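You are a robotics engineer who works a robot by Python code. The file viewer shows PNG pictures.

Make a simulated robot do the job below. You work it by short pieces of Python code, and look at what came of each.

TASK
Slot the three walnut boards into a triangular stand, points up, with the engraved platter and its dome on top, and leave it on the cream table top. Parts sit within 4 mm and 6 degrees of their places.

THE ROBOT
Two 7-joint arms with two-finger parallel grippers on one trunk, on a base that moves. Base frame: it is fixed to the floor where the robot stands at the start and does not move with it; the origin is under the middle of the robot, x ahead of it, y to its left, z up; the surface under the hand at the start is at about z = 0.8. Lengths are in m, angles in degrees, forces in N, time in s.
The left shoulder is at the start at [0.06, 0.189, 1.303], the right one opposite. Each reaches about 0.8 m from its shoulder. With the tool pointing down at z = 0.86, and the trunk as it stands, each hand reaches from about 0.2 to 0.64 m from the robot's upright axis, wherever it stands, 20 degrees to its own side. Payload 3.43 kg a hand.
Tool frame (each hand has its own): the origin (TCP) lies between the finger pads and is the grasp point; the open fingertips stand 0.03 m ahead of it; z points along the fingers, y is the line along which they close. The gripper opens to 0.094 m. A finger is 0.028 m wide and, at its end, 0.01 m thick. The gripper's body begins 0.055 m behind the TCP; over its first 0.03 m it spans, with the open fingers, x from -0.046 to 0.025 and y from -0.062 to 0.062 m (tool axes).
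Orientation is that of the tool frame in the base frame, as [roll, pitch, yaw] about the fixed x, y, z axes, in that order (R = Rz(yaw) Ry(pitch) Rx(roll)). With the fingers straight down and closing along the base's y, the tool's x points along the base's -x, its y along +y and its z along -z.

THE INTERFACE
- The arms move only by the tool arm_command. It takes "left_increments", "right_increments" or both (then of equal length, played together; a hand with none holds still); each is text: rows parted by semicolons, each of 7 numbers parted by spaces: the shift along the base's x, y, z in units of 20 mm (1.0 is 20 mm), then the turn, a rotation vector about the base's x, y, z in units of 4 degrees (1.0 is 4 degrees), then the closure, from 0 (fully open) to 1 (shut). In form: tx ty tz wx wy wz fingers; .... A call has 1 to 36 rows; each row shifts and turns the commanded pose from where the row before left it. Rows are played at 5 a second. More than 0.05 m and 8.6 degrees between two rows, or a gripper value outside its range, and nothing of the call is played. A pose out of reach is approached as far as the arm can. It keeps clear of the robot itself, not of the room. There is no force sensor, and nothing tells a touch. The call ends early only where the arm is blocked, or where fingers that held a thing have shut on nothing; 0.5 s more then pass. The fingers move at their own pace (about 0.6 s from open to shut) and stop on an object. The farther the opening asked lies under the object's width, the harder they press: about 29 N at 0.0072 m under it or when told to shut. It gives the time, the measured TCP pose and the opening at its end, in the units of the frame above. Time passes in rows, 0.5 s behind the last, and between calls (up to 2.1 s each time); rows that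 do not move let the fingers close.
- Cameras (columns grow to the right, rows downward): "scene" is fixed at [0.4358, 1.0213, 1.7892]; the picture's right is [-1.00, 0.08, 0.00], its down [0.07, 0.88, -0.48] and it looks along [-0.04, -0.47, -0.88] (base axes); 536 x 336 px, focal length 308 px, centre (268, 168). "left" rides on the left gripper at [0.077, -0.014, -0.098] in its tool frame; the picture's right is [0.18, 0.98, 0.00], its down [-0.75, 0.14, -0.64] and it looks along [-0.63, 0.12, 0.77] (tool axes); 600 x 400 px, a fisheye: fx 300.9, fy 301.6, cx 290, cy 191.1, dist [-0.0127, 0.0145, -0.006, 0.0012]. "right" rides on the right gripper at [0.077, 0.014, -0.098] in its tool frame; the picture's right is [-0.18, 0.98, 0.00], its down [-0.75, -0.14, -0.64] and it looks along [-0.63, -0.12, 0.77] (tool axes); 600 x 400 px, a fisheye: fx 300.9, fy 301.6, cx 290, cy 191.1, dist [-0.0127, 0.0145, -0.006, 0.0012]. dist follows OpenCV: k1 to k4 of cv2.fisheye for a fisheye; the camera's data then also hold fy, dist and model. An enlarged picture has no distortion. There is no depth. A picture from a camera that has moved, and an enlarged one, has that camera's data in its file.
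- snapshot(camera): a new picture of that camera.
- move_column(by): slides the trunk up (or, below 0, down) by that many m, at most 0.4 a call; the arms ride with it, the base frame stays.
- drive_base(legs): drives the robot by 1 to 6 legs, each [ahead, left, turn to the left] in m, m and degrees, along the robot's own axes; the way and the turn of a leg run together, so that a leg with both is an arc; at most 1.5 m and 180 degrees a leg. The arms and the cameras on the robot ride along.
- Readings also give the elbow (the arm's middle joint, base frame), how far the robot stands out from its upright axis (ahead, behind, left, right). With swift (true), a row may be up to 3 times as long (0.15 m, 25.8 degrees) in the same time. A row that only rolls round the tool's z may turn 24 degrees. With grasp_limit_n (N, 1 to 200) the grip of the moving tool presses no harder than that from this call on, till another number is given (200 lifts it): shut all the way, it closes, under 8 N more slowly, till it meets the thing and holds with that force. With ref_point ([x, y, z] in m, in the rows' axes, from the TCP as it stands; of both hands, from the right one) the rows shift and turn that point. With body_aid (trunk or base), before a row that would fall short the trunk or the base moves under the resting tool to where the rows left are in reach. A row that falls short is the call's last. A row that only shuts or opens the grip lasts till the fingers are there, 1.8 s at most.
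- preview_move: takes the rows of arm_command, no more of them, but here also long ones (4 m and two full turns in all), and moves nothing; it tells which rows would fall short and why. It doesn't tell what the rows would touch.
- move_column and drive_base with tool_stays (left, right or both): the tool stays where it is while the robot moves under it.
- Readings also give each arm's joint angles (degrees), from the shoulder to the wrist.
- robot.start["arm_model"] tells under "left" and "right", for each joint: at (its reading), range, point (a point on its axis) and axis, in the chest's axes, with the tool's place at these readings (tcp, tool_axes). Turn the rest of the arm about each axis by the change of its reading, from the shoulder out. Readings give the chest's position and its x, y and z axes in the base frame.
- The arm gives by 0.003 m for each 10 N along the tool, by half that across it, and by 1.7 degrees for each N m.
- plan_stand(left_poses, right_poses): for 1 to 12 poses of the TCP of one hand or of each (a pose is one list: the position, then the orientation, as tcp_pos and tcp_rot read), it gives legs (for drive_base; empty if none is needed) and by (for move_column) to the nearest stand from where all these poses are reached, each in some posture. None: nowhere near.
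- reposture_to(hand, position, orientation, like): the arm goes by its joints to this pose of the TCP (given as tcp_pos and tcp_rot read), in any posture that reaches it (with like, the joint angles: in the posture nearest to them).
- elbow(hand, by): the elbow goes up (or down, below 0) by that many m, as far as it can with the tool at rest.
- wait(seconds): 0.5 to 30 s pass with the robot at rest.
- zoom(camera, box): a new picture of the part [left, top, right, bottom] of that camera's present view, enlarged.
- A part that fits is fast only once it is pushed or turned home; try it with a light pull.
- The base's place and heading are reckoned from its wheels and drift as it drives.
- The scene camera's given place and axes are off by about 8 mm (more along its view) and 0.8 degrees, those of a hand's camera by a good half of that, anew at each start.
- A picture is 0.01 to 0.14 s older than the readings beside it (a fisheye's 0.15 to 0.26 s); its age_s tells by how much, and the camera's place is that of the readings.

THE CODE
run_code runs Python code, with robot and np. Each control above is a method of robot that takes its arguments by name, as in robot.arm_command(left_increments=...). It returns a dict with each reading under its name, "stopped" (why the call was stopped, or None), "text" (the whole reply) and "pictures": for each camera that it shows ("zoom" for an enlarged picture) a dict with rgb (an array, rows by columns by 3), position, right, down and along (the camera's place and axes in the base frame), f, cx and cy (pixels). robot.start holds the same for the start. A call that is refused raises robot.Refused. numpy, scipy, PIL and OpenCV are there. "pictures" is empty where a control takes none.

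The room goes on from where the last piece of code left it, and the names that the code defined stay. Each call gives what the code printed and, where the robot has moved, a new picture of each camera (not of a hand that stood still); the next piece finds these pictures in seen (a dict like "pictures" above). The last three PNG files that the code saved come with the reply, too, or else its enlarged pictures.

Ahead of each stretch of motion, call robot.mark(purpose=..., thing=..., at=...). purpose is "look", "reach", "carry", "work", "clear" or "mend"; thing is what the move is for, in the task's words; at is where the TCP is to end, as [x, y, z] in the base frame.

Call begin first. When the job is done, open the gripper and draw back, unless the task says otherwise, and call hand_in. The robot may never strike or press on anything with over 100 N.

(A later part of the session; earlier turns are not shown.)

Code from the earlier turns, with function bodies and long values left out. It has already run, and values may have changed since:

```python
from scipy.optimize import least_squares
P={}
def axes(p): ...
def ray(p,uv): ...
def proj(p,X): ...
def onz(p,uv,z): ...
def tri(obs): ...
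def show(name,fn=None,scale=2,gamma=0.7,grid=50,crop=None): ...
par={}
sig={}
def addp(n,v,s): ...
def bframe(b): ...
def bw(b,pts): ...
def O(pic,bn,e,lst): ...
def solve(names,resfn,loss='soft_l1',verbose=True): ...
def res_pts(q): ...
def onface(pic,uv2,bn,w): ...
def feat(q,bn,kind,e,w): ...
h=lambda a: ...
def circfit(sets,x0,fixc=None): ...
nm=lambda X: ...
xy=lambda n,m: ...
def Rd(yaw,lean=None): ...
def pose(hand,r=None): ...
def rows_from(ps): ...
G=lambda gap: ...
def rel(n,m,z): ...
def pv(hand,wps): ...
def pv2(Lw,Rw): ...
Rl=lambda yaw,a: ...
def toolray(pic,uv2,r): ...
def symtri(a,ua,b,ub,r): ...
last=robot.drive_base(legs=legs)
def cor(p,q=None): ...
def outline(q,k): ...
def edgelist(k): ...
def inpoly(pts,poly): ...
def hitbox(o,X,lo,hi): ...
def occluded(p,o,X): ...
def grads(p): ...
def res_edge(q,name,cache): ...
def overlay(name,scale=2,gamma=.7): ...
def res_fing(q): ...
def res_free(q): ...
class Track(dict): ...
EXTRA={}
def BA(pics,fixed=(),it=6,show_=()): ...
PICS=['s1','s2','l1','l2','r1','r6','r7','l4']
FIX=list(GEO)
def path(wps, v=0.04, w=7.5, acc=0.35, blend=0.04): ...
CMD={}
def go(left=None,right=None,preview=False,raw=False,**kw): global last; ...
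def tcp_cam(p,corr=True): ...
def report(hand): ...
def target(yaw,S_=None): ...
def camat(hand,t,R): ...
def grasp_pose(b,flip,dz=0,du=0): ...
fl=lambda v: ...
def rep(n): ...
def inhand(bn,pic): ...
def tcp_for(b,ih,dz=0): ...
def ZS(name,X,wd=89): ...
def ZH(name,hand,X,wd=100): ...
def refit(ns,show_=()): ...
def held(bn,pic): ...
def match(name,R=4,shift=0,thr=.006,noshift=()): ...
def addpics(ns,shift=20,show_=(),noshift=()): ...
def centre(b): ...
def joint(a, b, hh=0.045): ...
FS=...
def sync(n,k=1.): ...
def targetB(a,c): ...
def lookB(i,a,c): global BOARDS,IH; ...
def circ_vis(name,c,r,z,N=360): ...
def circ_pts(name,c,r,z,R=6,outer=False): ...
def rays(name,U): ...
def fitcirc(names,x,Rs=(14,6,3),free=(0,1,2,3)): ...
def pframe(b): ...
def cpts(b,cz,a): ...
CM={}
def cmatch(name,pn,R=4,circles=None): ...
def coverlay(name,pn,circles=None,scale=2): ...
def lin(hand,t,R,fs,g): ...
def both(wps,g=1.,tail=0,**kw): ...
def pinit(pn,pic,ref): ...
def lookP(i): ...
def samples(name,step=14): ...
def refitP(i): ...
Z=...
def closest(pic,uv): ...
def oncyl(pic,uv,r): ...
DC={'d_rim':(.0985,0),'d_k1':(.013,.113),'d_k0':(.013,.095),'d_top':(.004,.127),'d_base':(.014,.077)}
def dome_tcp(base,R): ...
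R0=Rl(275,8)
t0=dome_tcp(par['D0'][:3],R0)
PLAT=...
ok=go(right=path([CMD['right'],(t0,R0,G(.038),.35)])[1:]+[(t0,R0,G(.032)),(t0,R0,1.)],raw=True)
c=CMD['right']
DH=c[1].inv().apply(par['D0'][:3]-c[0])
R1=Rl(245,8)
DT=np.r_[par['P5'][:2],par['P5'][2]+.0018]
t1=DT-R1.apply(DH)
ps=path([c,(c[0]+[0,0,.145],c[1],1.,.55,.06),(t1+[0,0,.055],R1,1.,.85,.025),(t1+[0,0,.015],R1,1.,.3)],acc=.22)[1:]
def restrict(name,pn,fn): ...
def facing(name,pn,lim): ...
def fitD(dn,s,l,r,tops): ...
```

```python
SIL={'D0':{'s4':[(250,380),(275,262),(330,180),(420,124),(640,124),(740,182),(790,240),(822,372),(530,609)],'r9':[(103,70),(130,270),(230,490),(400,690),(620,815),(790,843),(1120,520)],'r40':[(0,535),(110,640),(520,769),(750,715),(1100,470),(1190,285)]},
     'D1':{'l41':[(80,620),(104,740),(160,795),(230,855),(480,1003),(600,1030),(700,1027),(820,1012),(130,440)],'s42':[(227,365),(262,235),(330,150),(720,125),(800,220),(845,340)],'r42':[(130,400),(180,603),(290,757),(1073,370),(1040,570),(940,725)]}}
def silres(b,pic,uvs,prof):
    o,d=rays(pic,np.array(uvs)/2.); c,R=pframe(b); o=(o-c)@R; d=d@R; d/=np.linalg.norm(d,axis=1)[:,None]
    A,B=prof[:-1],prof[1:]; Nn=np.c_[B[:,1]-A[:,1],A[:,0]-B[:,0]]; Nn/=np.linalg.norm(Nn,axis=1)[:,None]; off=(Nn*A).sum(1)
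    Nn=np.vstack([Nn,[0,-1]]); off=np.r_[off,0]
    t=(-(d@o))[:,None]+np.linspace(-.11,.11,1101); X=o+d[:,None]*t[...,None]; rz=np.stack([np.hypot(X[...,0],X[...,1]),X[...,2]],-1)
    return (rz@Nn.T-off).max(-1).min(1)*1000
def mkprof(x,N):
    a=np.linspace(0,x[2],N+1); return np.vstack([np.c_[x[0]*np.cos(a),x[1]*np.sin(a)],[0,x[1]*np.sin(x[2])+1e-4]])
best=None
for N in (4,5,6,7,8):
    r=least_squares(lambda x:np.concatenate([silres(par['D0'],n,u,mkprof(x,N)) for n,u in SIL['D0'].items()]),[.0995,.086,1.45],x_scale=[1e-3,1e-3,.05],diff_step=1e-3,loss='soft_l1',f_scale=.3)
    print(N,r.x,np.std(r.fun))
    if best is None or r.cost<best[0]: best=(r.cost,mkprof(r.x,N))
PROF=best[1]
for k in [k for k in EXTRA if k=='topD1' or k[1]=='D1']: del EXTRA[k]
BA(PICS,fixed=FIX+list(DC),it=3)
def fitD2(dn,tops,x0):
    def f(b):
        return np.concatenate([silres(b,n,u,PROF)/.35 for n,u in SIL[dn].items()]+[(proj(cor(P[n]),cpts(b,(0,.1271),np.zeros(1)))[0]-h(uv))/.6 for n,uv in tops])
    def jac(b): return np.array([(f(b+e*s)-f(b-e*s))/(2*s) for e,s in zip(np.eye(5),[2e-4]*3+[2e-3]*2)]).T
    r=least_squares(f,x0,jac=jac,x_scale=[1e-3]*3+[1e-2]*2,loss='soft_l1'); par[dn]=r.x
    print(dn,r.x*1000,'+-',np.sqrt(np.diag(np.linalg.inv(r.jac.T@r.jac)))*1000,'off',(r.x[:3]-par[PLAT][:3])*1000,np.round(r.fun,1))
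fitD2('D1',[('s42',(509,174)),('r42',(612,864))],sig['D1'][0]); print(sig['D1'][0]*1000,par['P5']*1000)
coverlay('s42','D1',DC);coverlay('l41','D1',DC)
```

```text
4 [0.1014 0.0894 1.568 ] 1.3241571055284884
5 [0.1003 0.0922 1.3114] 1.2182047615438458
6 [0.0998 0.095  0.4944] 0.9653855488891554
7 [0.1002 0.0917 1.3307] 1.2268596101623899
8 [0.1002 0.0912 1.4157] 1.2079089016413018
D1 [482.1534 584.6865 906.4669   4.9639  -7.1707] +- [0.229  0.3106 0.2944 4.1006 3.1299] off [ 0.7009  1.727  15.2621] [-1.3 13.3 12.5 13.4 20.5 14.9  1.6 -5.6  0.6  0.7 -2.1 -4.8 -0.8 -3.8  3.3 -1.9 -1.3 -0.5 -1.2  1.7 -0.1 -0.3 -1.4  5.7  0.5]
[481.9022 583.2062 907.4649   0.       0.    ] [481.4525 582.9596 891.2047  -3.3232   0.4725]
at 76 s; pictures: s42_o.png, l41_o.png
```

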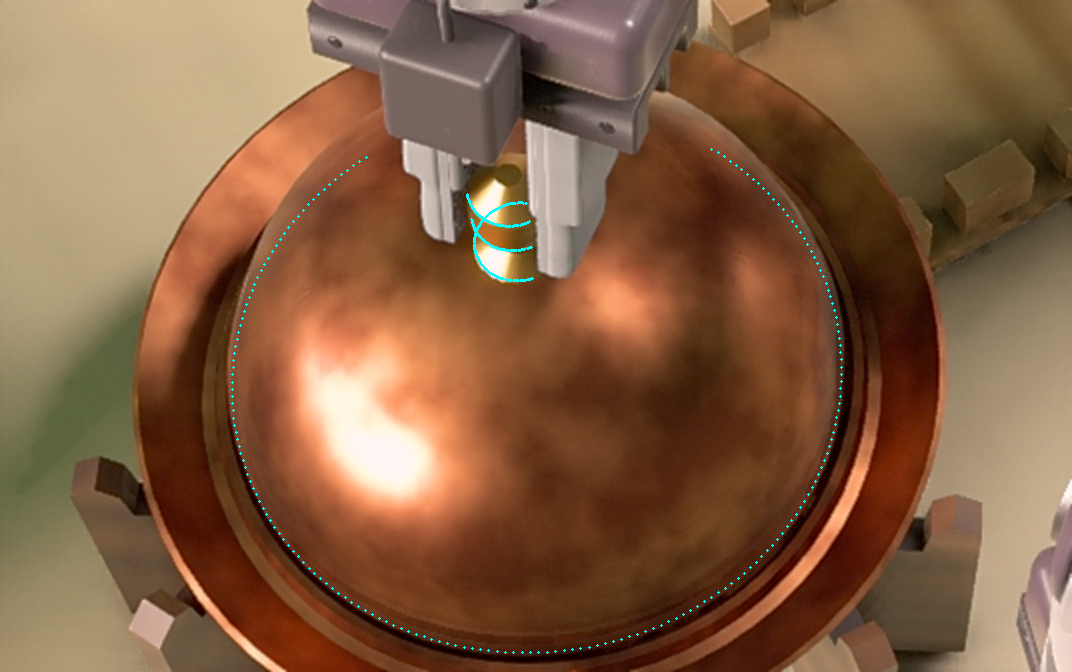

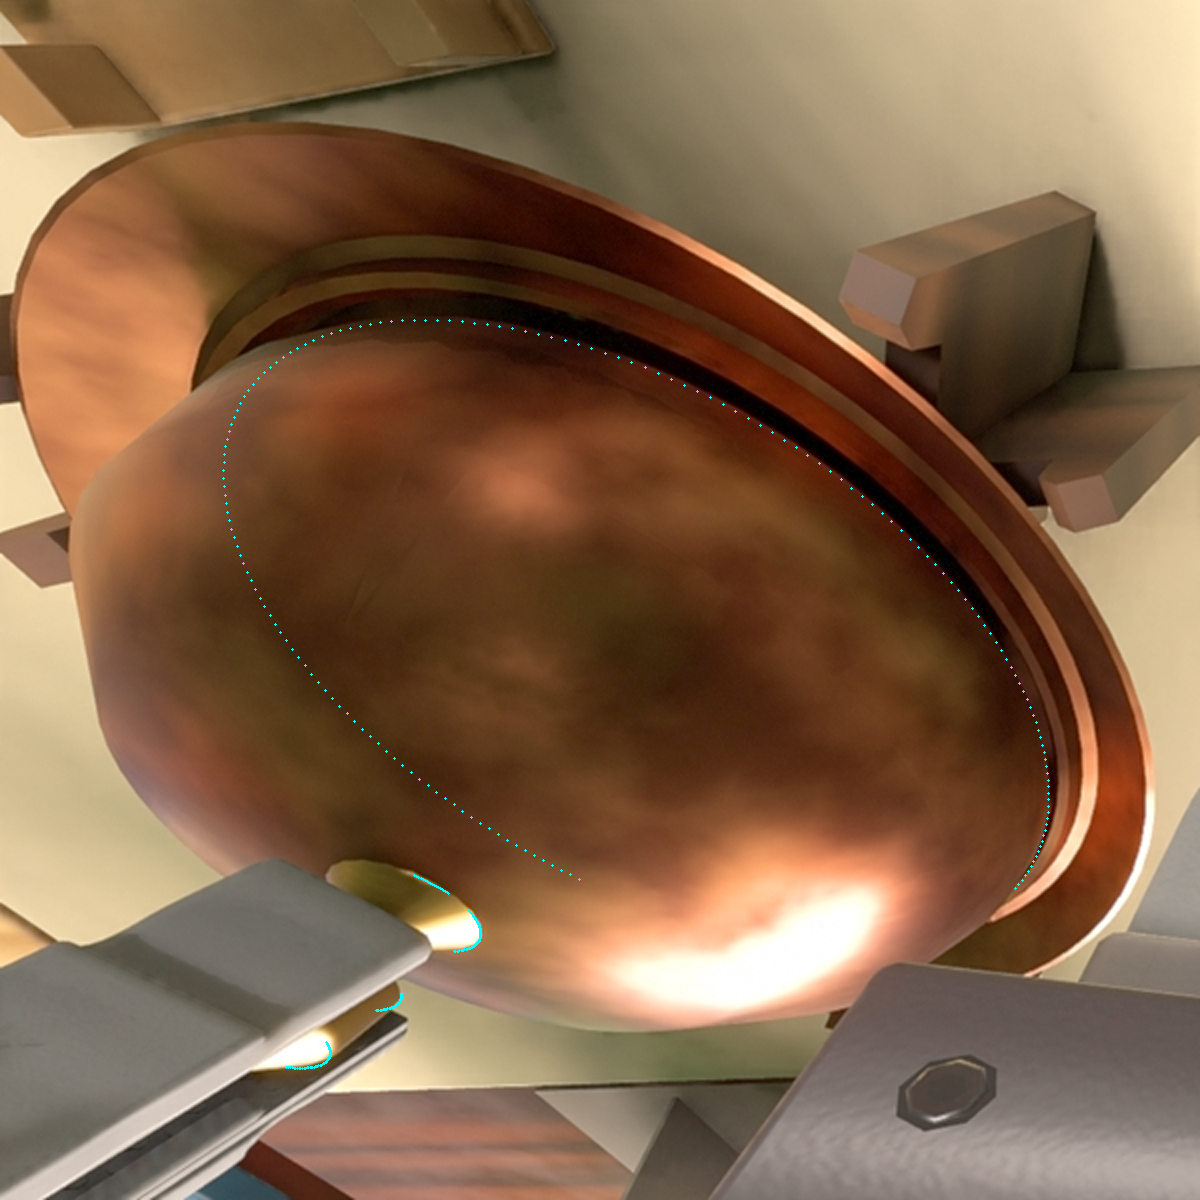

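```python
tops=[('s42',(509,174)),('r42',(612,864))]
ang=np.radians([0,8,16,24,32,40,48,58,70]); r0=1/np.hypot(np.cos(ang)/.0995,np.sin(ang)/.089)
mk=lambda rr:np.vstack([np.c_[rr*np.cos(ang),rr*np.sin(ang)],[0,.0868]])
def f(x):
    pr=mk(x[5:]); b=x[:5]
    return np.concatenate([silres(par['D0'],n,u,pr)/.35 for n,u in SIL['D0'].items()]+[silres(b,n,u,pr)/.35 for n,u in SIL['D1'].items()]+[(proj(cor(P[n]),cpts(b,(0,.1271),np.zeros(1)))[0]-h(uv))/s for (n,uv),s in zip(tops,(.5,1.5))]+[(x[5:]-r0)/.004])
st=np.array([2e-4]*3+[2e-3]*2+[2e-4]*len(ang))
r=least_squares(f,np.r_[par['D1'],r0],jac=lambda b:np.array([(f(b+e*s)-f(b-e*s))/(2*s) for e,s in zip(np.eye(len(st)),st)]).T,x_scale=st,loss='soft_l1')
PROF=mk(r.x[5:]); off=r.x[:3]-par['P5'][:3]; print(r.x[:5]*1000,off*1000,np.median(abs(r.fun)))
off2=par['D1'][:3]-par['P5'][:3]
if np.linalg.norm((off-off2)[:2])<.0015:
    o=(off+off2)/2; c=CMD['right']; d=np.r_[-o[:2]*.75,-(o[2]-.0015)-.0015]; print(d)
    ps=path([c,(c[0]+[d[0],d[1],-.003],c[1],1.,.1,.001),(c[0]+d,c[1],1.,.1)])[1:]
    go(right=ps+[ps[-1]],raw=True)
    ZS('s43',par['P5'][:3]+[0,0,.02],120); Z('l42','left',[0,60,180,240]); Z('r43','right',[130,0,450,240]); rep('r43')
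    addp('D2',np.r_[par['P5'][:3]+[0,0,.0018],0,0],.01)
    for n in ('s43','l42','r43'): coverlay(n,'D2',DC)
```

```text
[481.9757 585.2971 905.4921  10.6343  -3.0054] [ 0.5232  2.3375 14.2873] 1.128634939370309
[-0.0005 -0.0015 -0.0148]
rows 5 stopped None clock 77.5
right [0.4783 0.5808 1.0214] gap 0.0252 read-cmd [-1.3  2.5  0.6] [-0.27  0.13  0.1 ] [-38.5, 80.5, -16.8, 63.8, 1.0, 44.7, -5.5]
r43 raw cam-cmd [ 1.4  1.6 -0.1] [-0.28  0.18  0.04]
r43 fit cam-cmd [ 1.4  1.6 -0.1] [-0.28  0.18  0.04]
at 77 s; pictures: scene, right, s43_o.png, l42_o.png, r43_o.png
```

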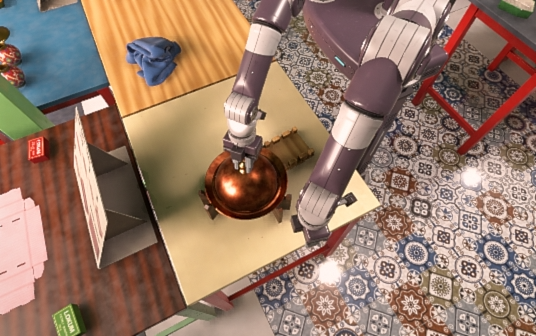

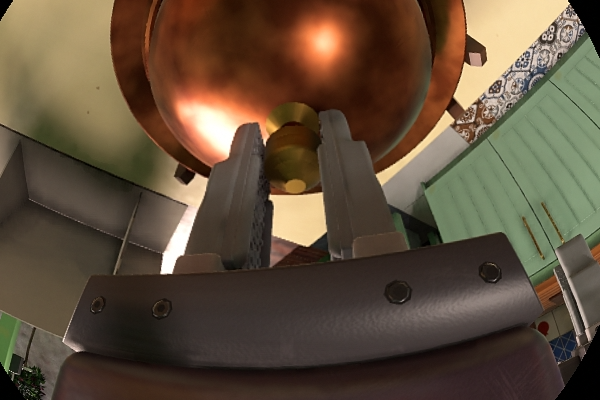

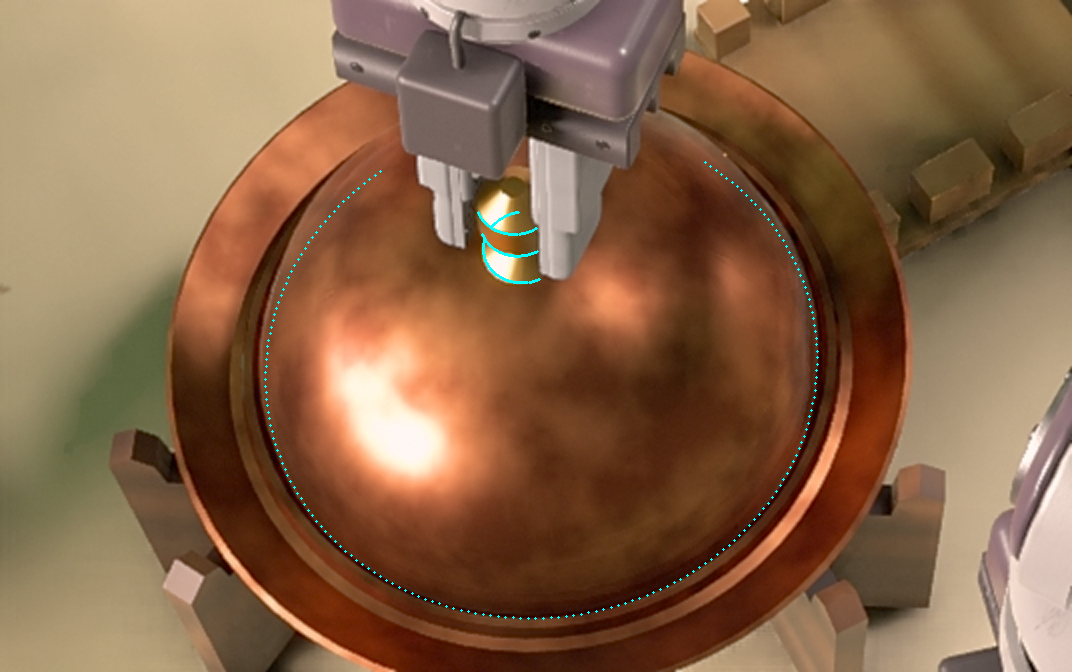

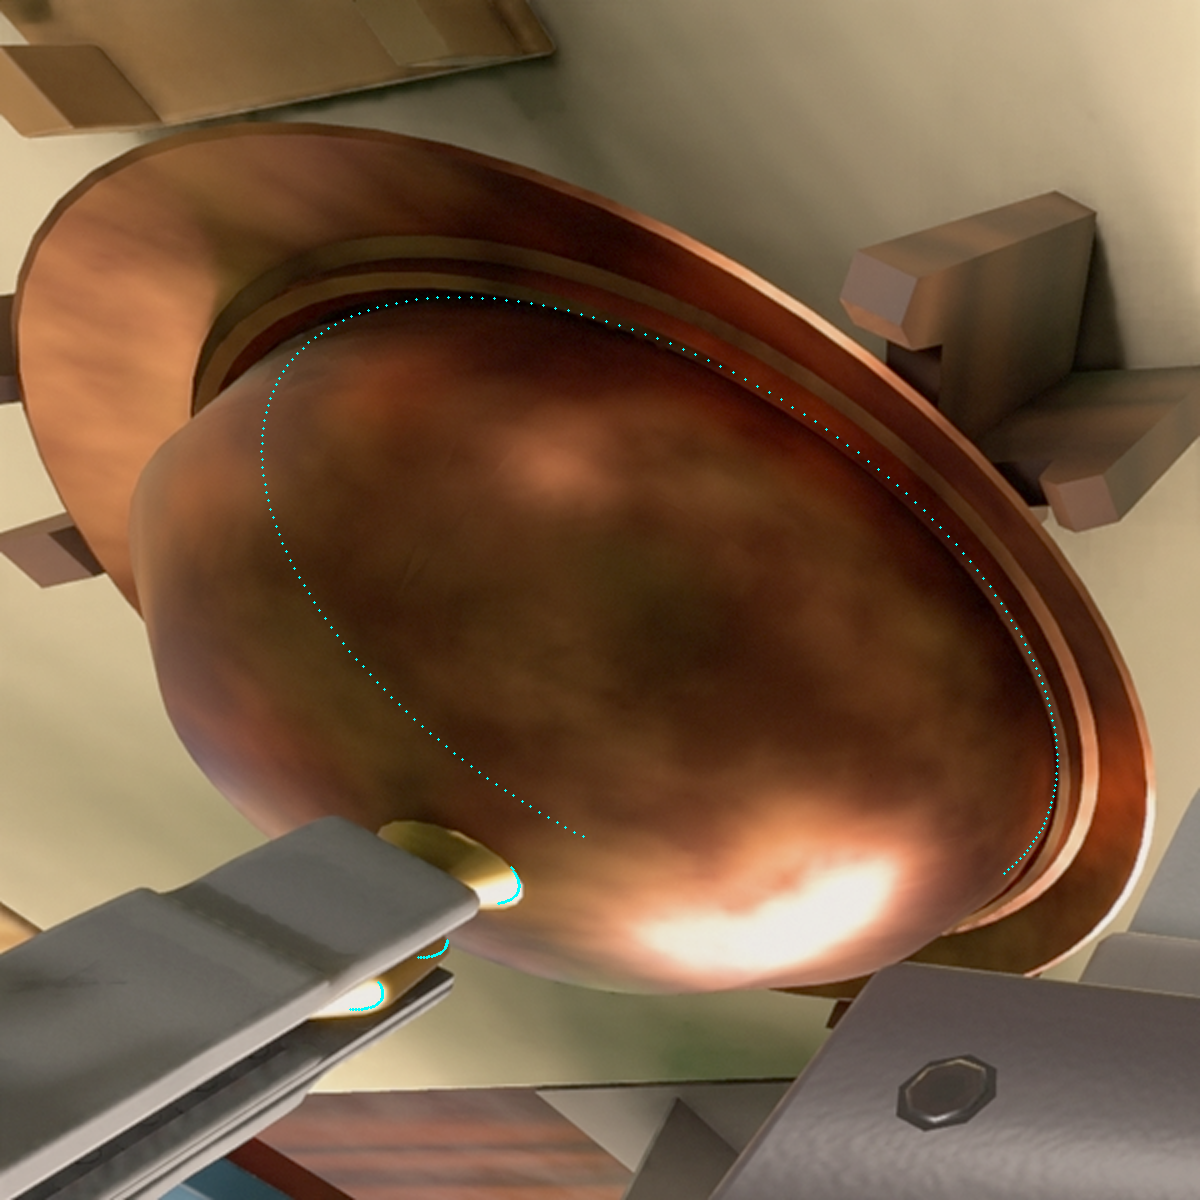

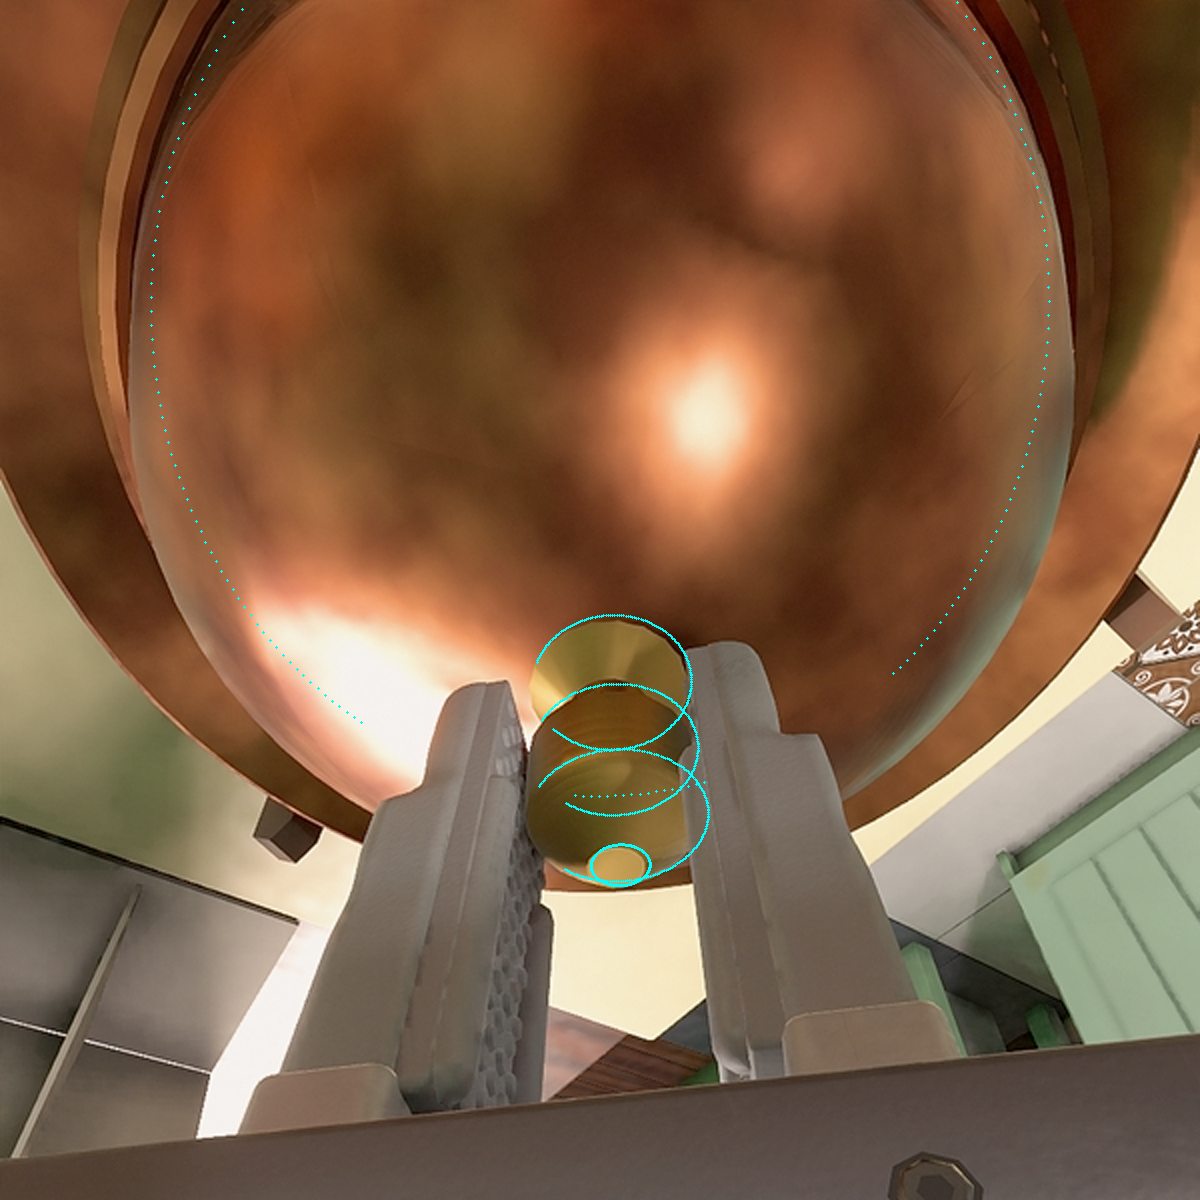

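```python
c=CMD['right']; tp=np.r_[xy(.27,.25),1.12]
robot.mark(purpose='clear',thing='dome',at=fl(tp))
t=c[0]+[0,0,.001]
go(right=[(t,c[1],G(.022)),(t,c[1],G(.032)),(t,c[1],G(.05))],raw=True)
if last['right_finger_gap']>.042:
    go(right=[(t+[0,0,.075],c[1],G(.06),.55,.03),(tp,Rd(225),0.,.8)])
    for k in 'ABC': addp(k+'12',par[k+'11'],FS)
    BOARDS=['A12','B12','C12']; addp('P6',par['P5'],np.array([.01,.01,.01,.05,.05])); PLAT='P6'
    ZS('s44',par['P5'][:3],150); Z('l43','left',[0,20,220,240]); ZH('r44','right',par['P5'][:3],220)
    for n in ('s44','l43','r44'): coverlay(n,'D2',['d_top','d_base'])
```

```text
rows 3 stopped None clock 78.8
right [0.4794 0.5807 1.0194] gap 0.0503 read-cmd [-0.2  2.4 -2.4] [ 0.01 -0.22 -0.13] [-38.6, 80.2, -16.5, 64.6, 0.9, 43.5, -5.4]
rows 14 stopped None clock 82.0
right [0.4738 0.2876 1.1199] gap 0.0939 read-cmd [ 1.4 -1.  -0.1] [ 0.07  0.07 -0.2 ] [-15.5, 34.2, -5.1, 124.1, 0.4, 26.7, -8.0]
at 82 s; pictures: scene, right, s44_o.png, l43_o.png, r44_o.png
```

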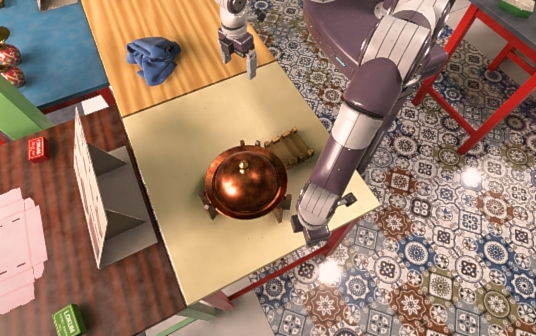

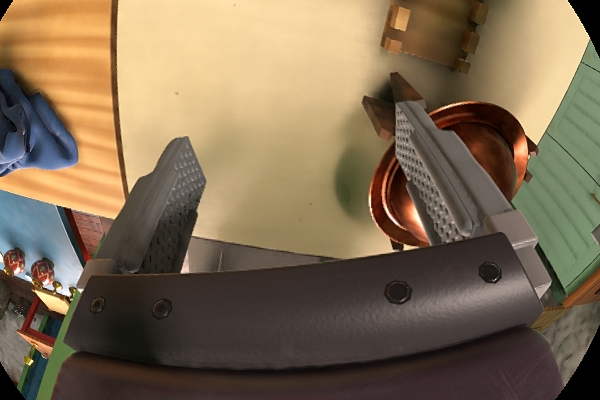

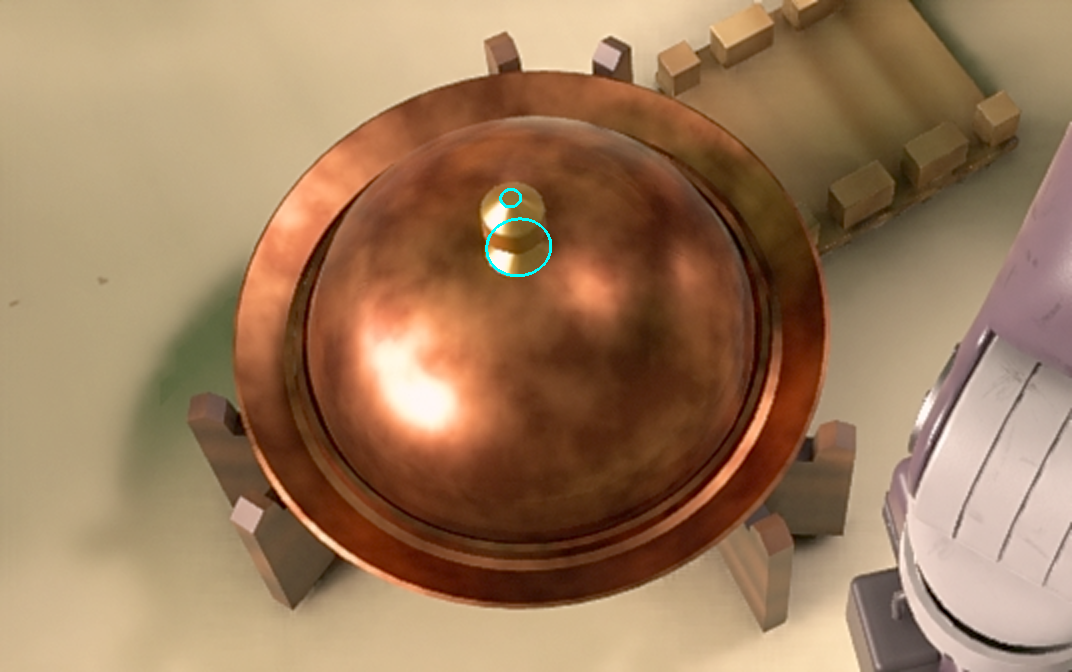

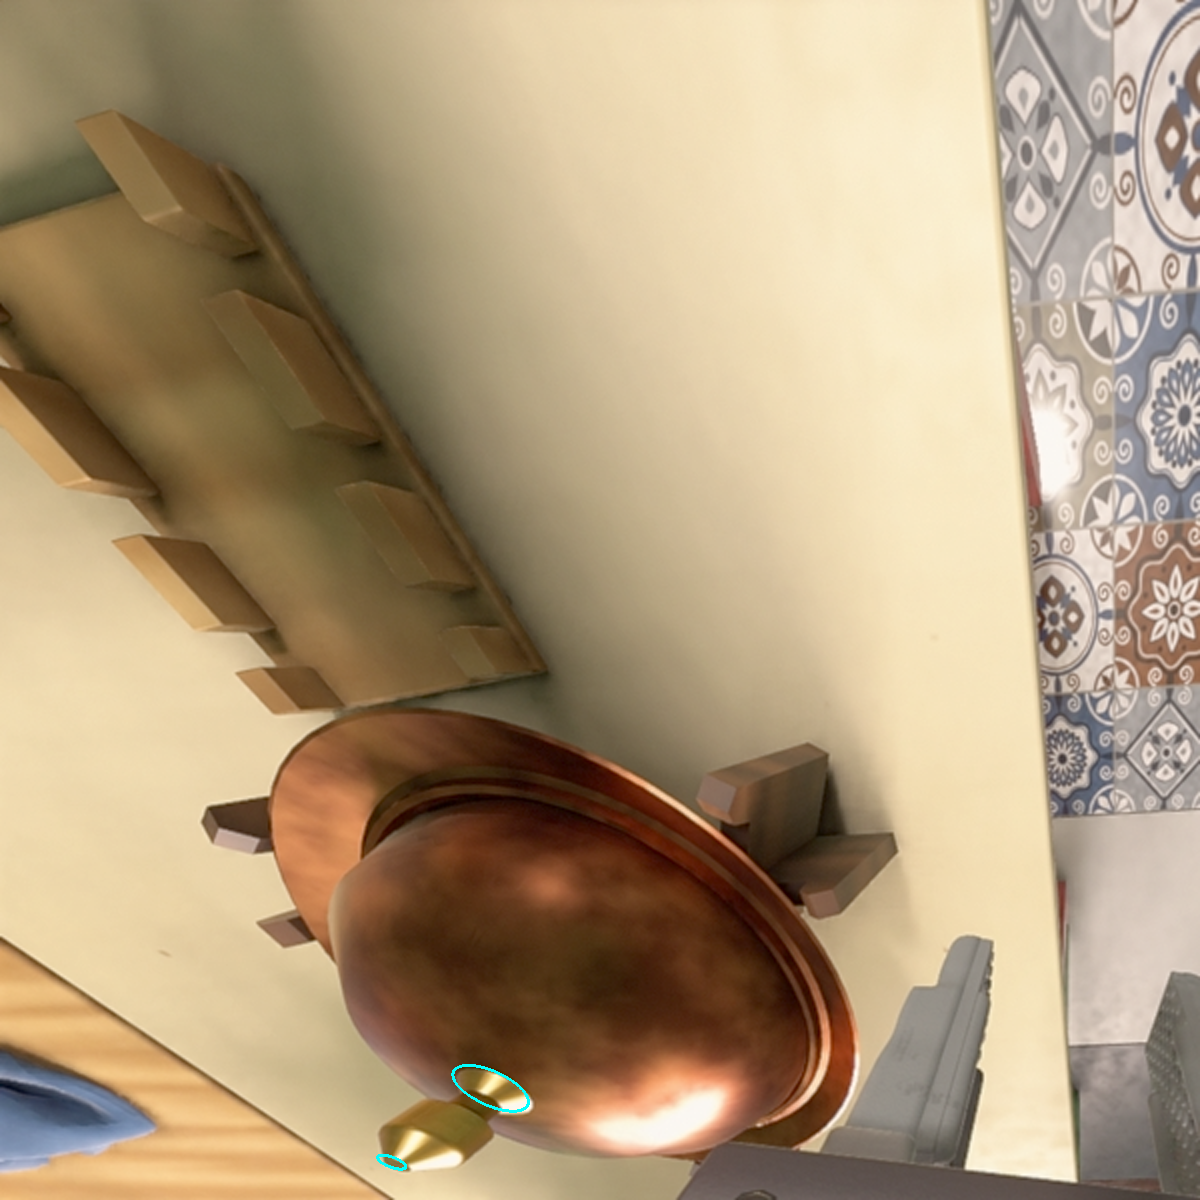

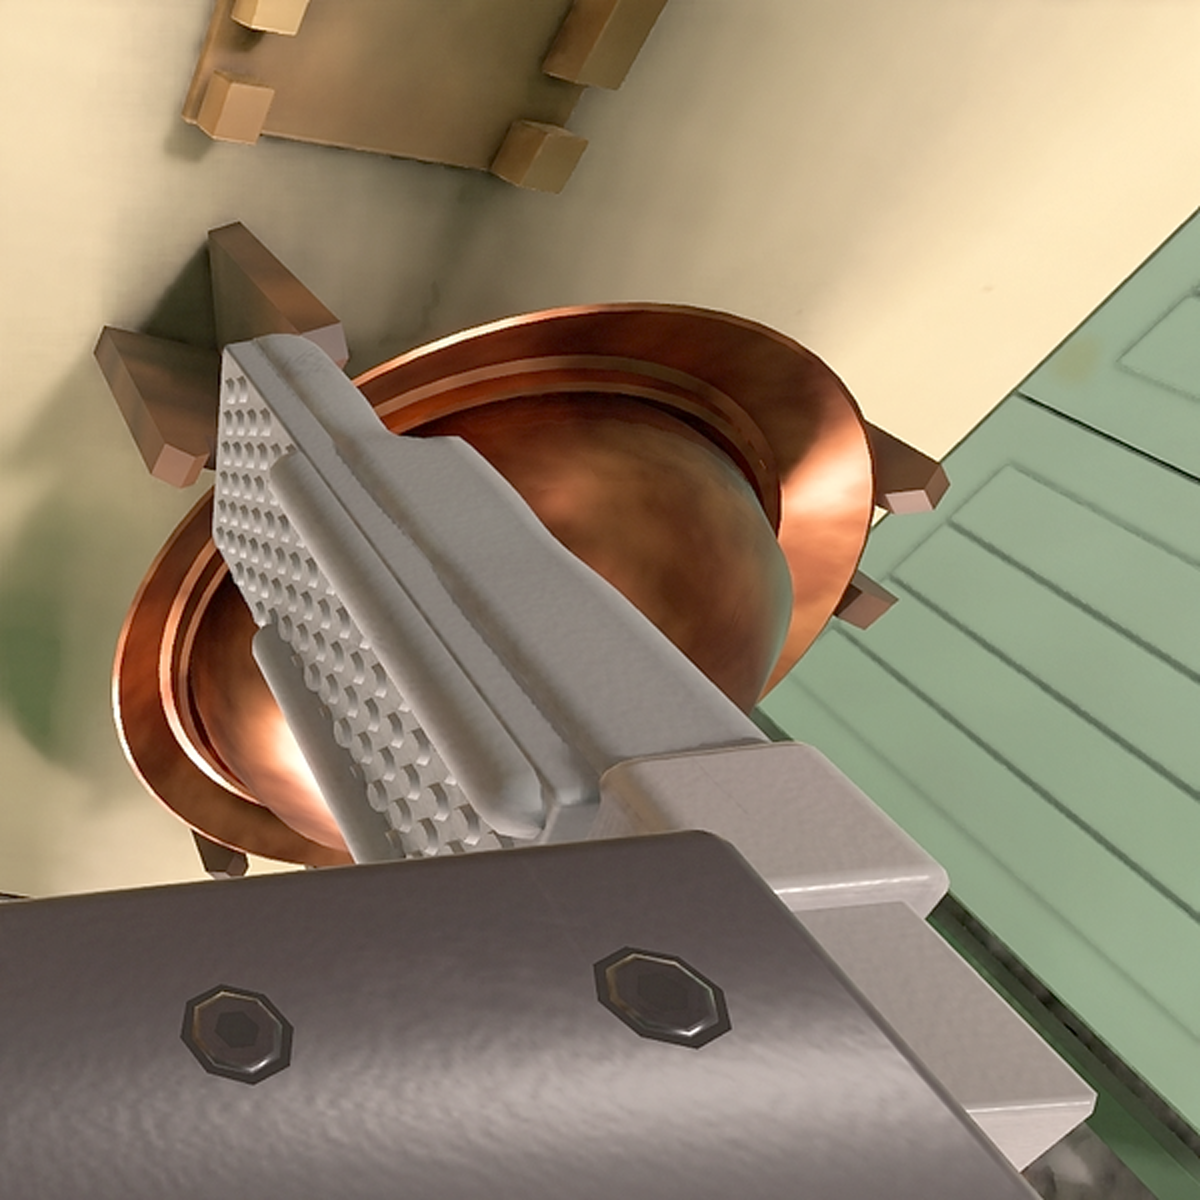

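```python
addpics(['s44','l43','r44'],shift=8,show_=BOARDS)
for R_ in (4,3):
    for n in ('s44','l43','r44'):
        cmatch(n,'P6',R_,['c_out','c_top']); facing(n,'P6',{'c_out':100,'c_top':140})
    BA(PICS,fixed=FIX+list(DC),it=3)
joint('A12','C12');joint('C12','B12');joint('B12','A12')
SC=np.mean([centre(par[b]) for b in BOARDS],0)
print('platter off (mm)',(par['P6'][:3]-np.r_[SC,par['P0'][2]+.09])*1000,'tilt',np.degrees(par['P6'][3:]))
k,e=tri([(cor(P['s44']),h((511,198))),(cor(P['l43']),h((393,1163)))]); print('dome off (mm)',(k-par['P6'][:3]-[0,0,.1271+.0018])*1000,e)
print('stand centre on table',nm(SC))
```

```text
s44 A12 shift 0 0 | s44 B12 shift 0 0 | l43 A12 shift 0 1 | l43 C12 shift 0 1 | r44 A12 shift -2 1 | 
A12 [ 436.36  563.3   800.   1955.54    0.34   -0.13]
B12 [  520.35   551.75   800.04 -2230.45    -0.14     0.33]
C12 [ 488.66  630.73  800.03 -137.46   -0.15    0.31]
{'s44': (50, 55, 0.08), 'l43': (36, 43, 0.11), 'r44': (38, 41, 0.05)}
A12 C12 across a / across b (low, high) [-0.04, 0.5, -0.04, 0.51] dz 0.29 angle -0.07
C12 B12 across a / across b (low, high) [-0.52, 0.02, -0.54, 0.01] dz -0.1 angle -0.07
B12 A12 across a / across b (low, high) [0.13, -0.14, 0.14, -0.17] dz -0.11 angle 0.14
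platter off (mm) [-0.8572  0.5314 -0.9738] tilt [-0.2783  0.1752]
dome off (mm) [0.2401 0.3679 0.7912] [np.float64(0.4), np.float64(0.4)]
stand centre on table [0.3877 0.5185]
at 82 s; pictures: none, as the robot has not moved
```

Request:
hand_in()

```text
Handed in.
```

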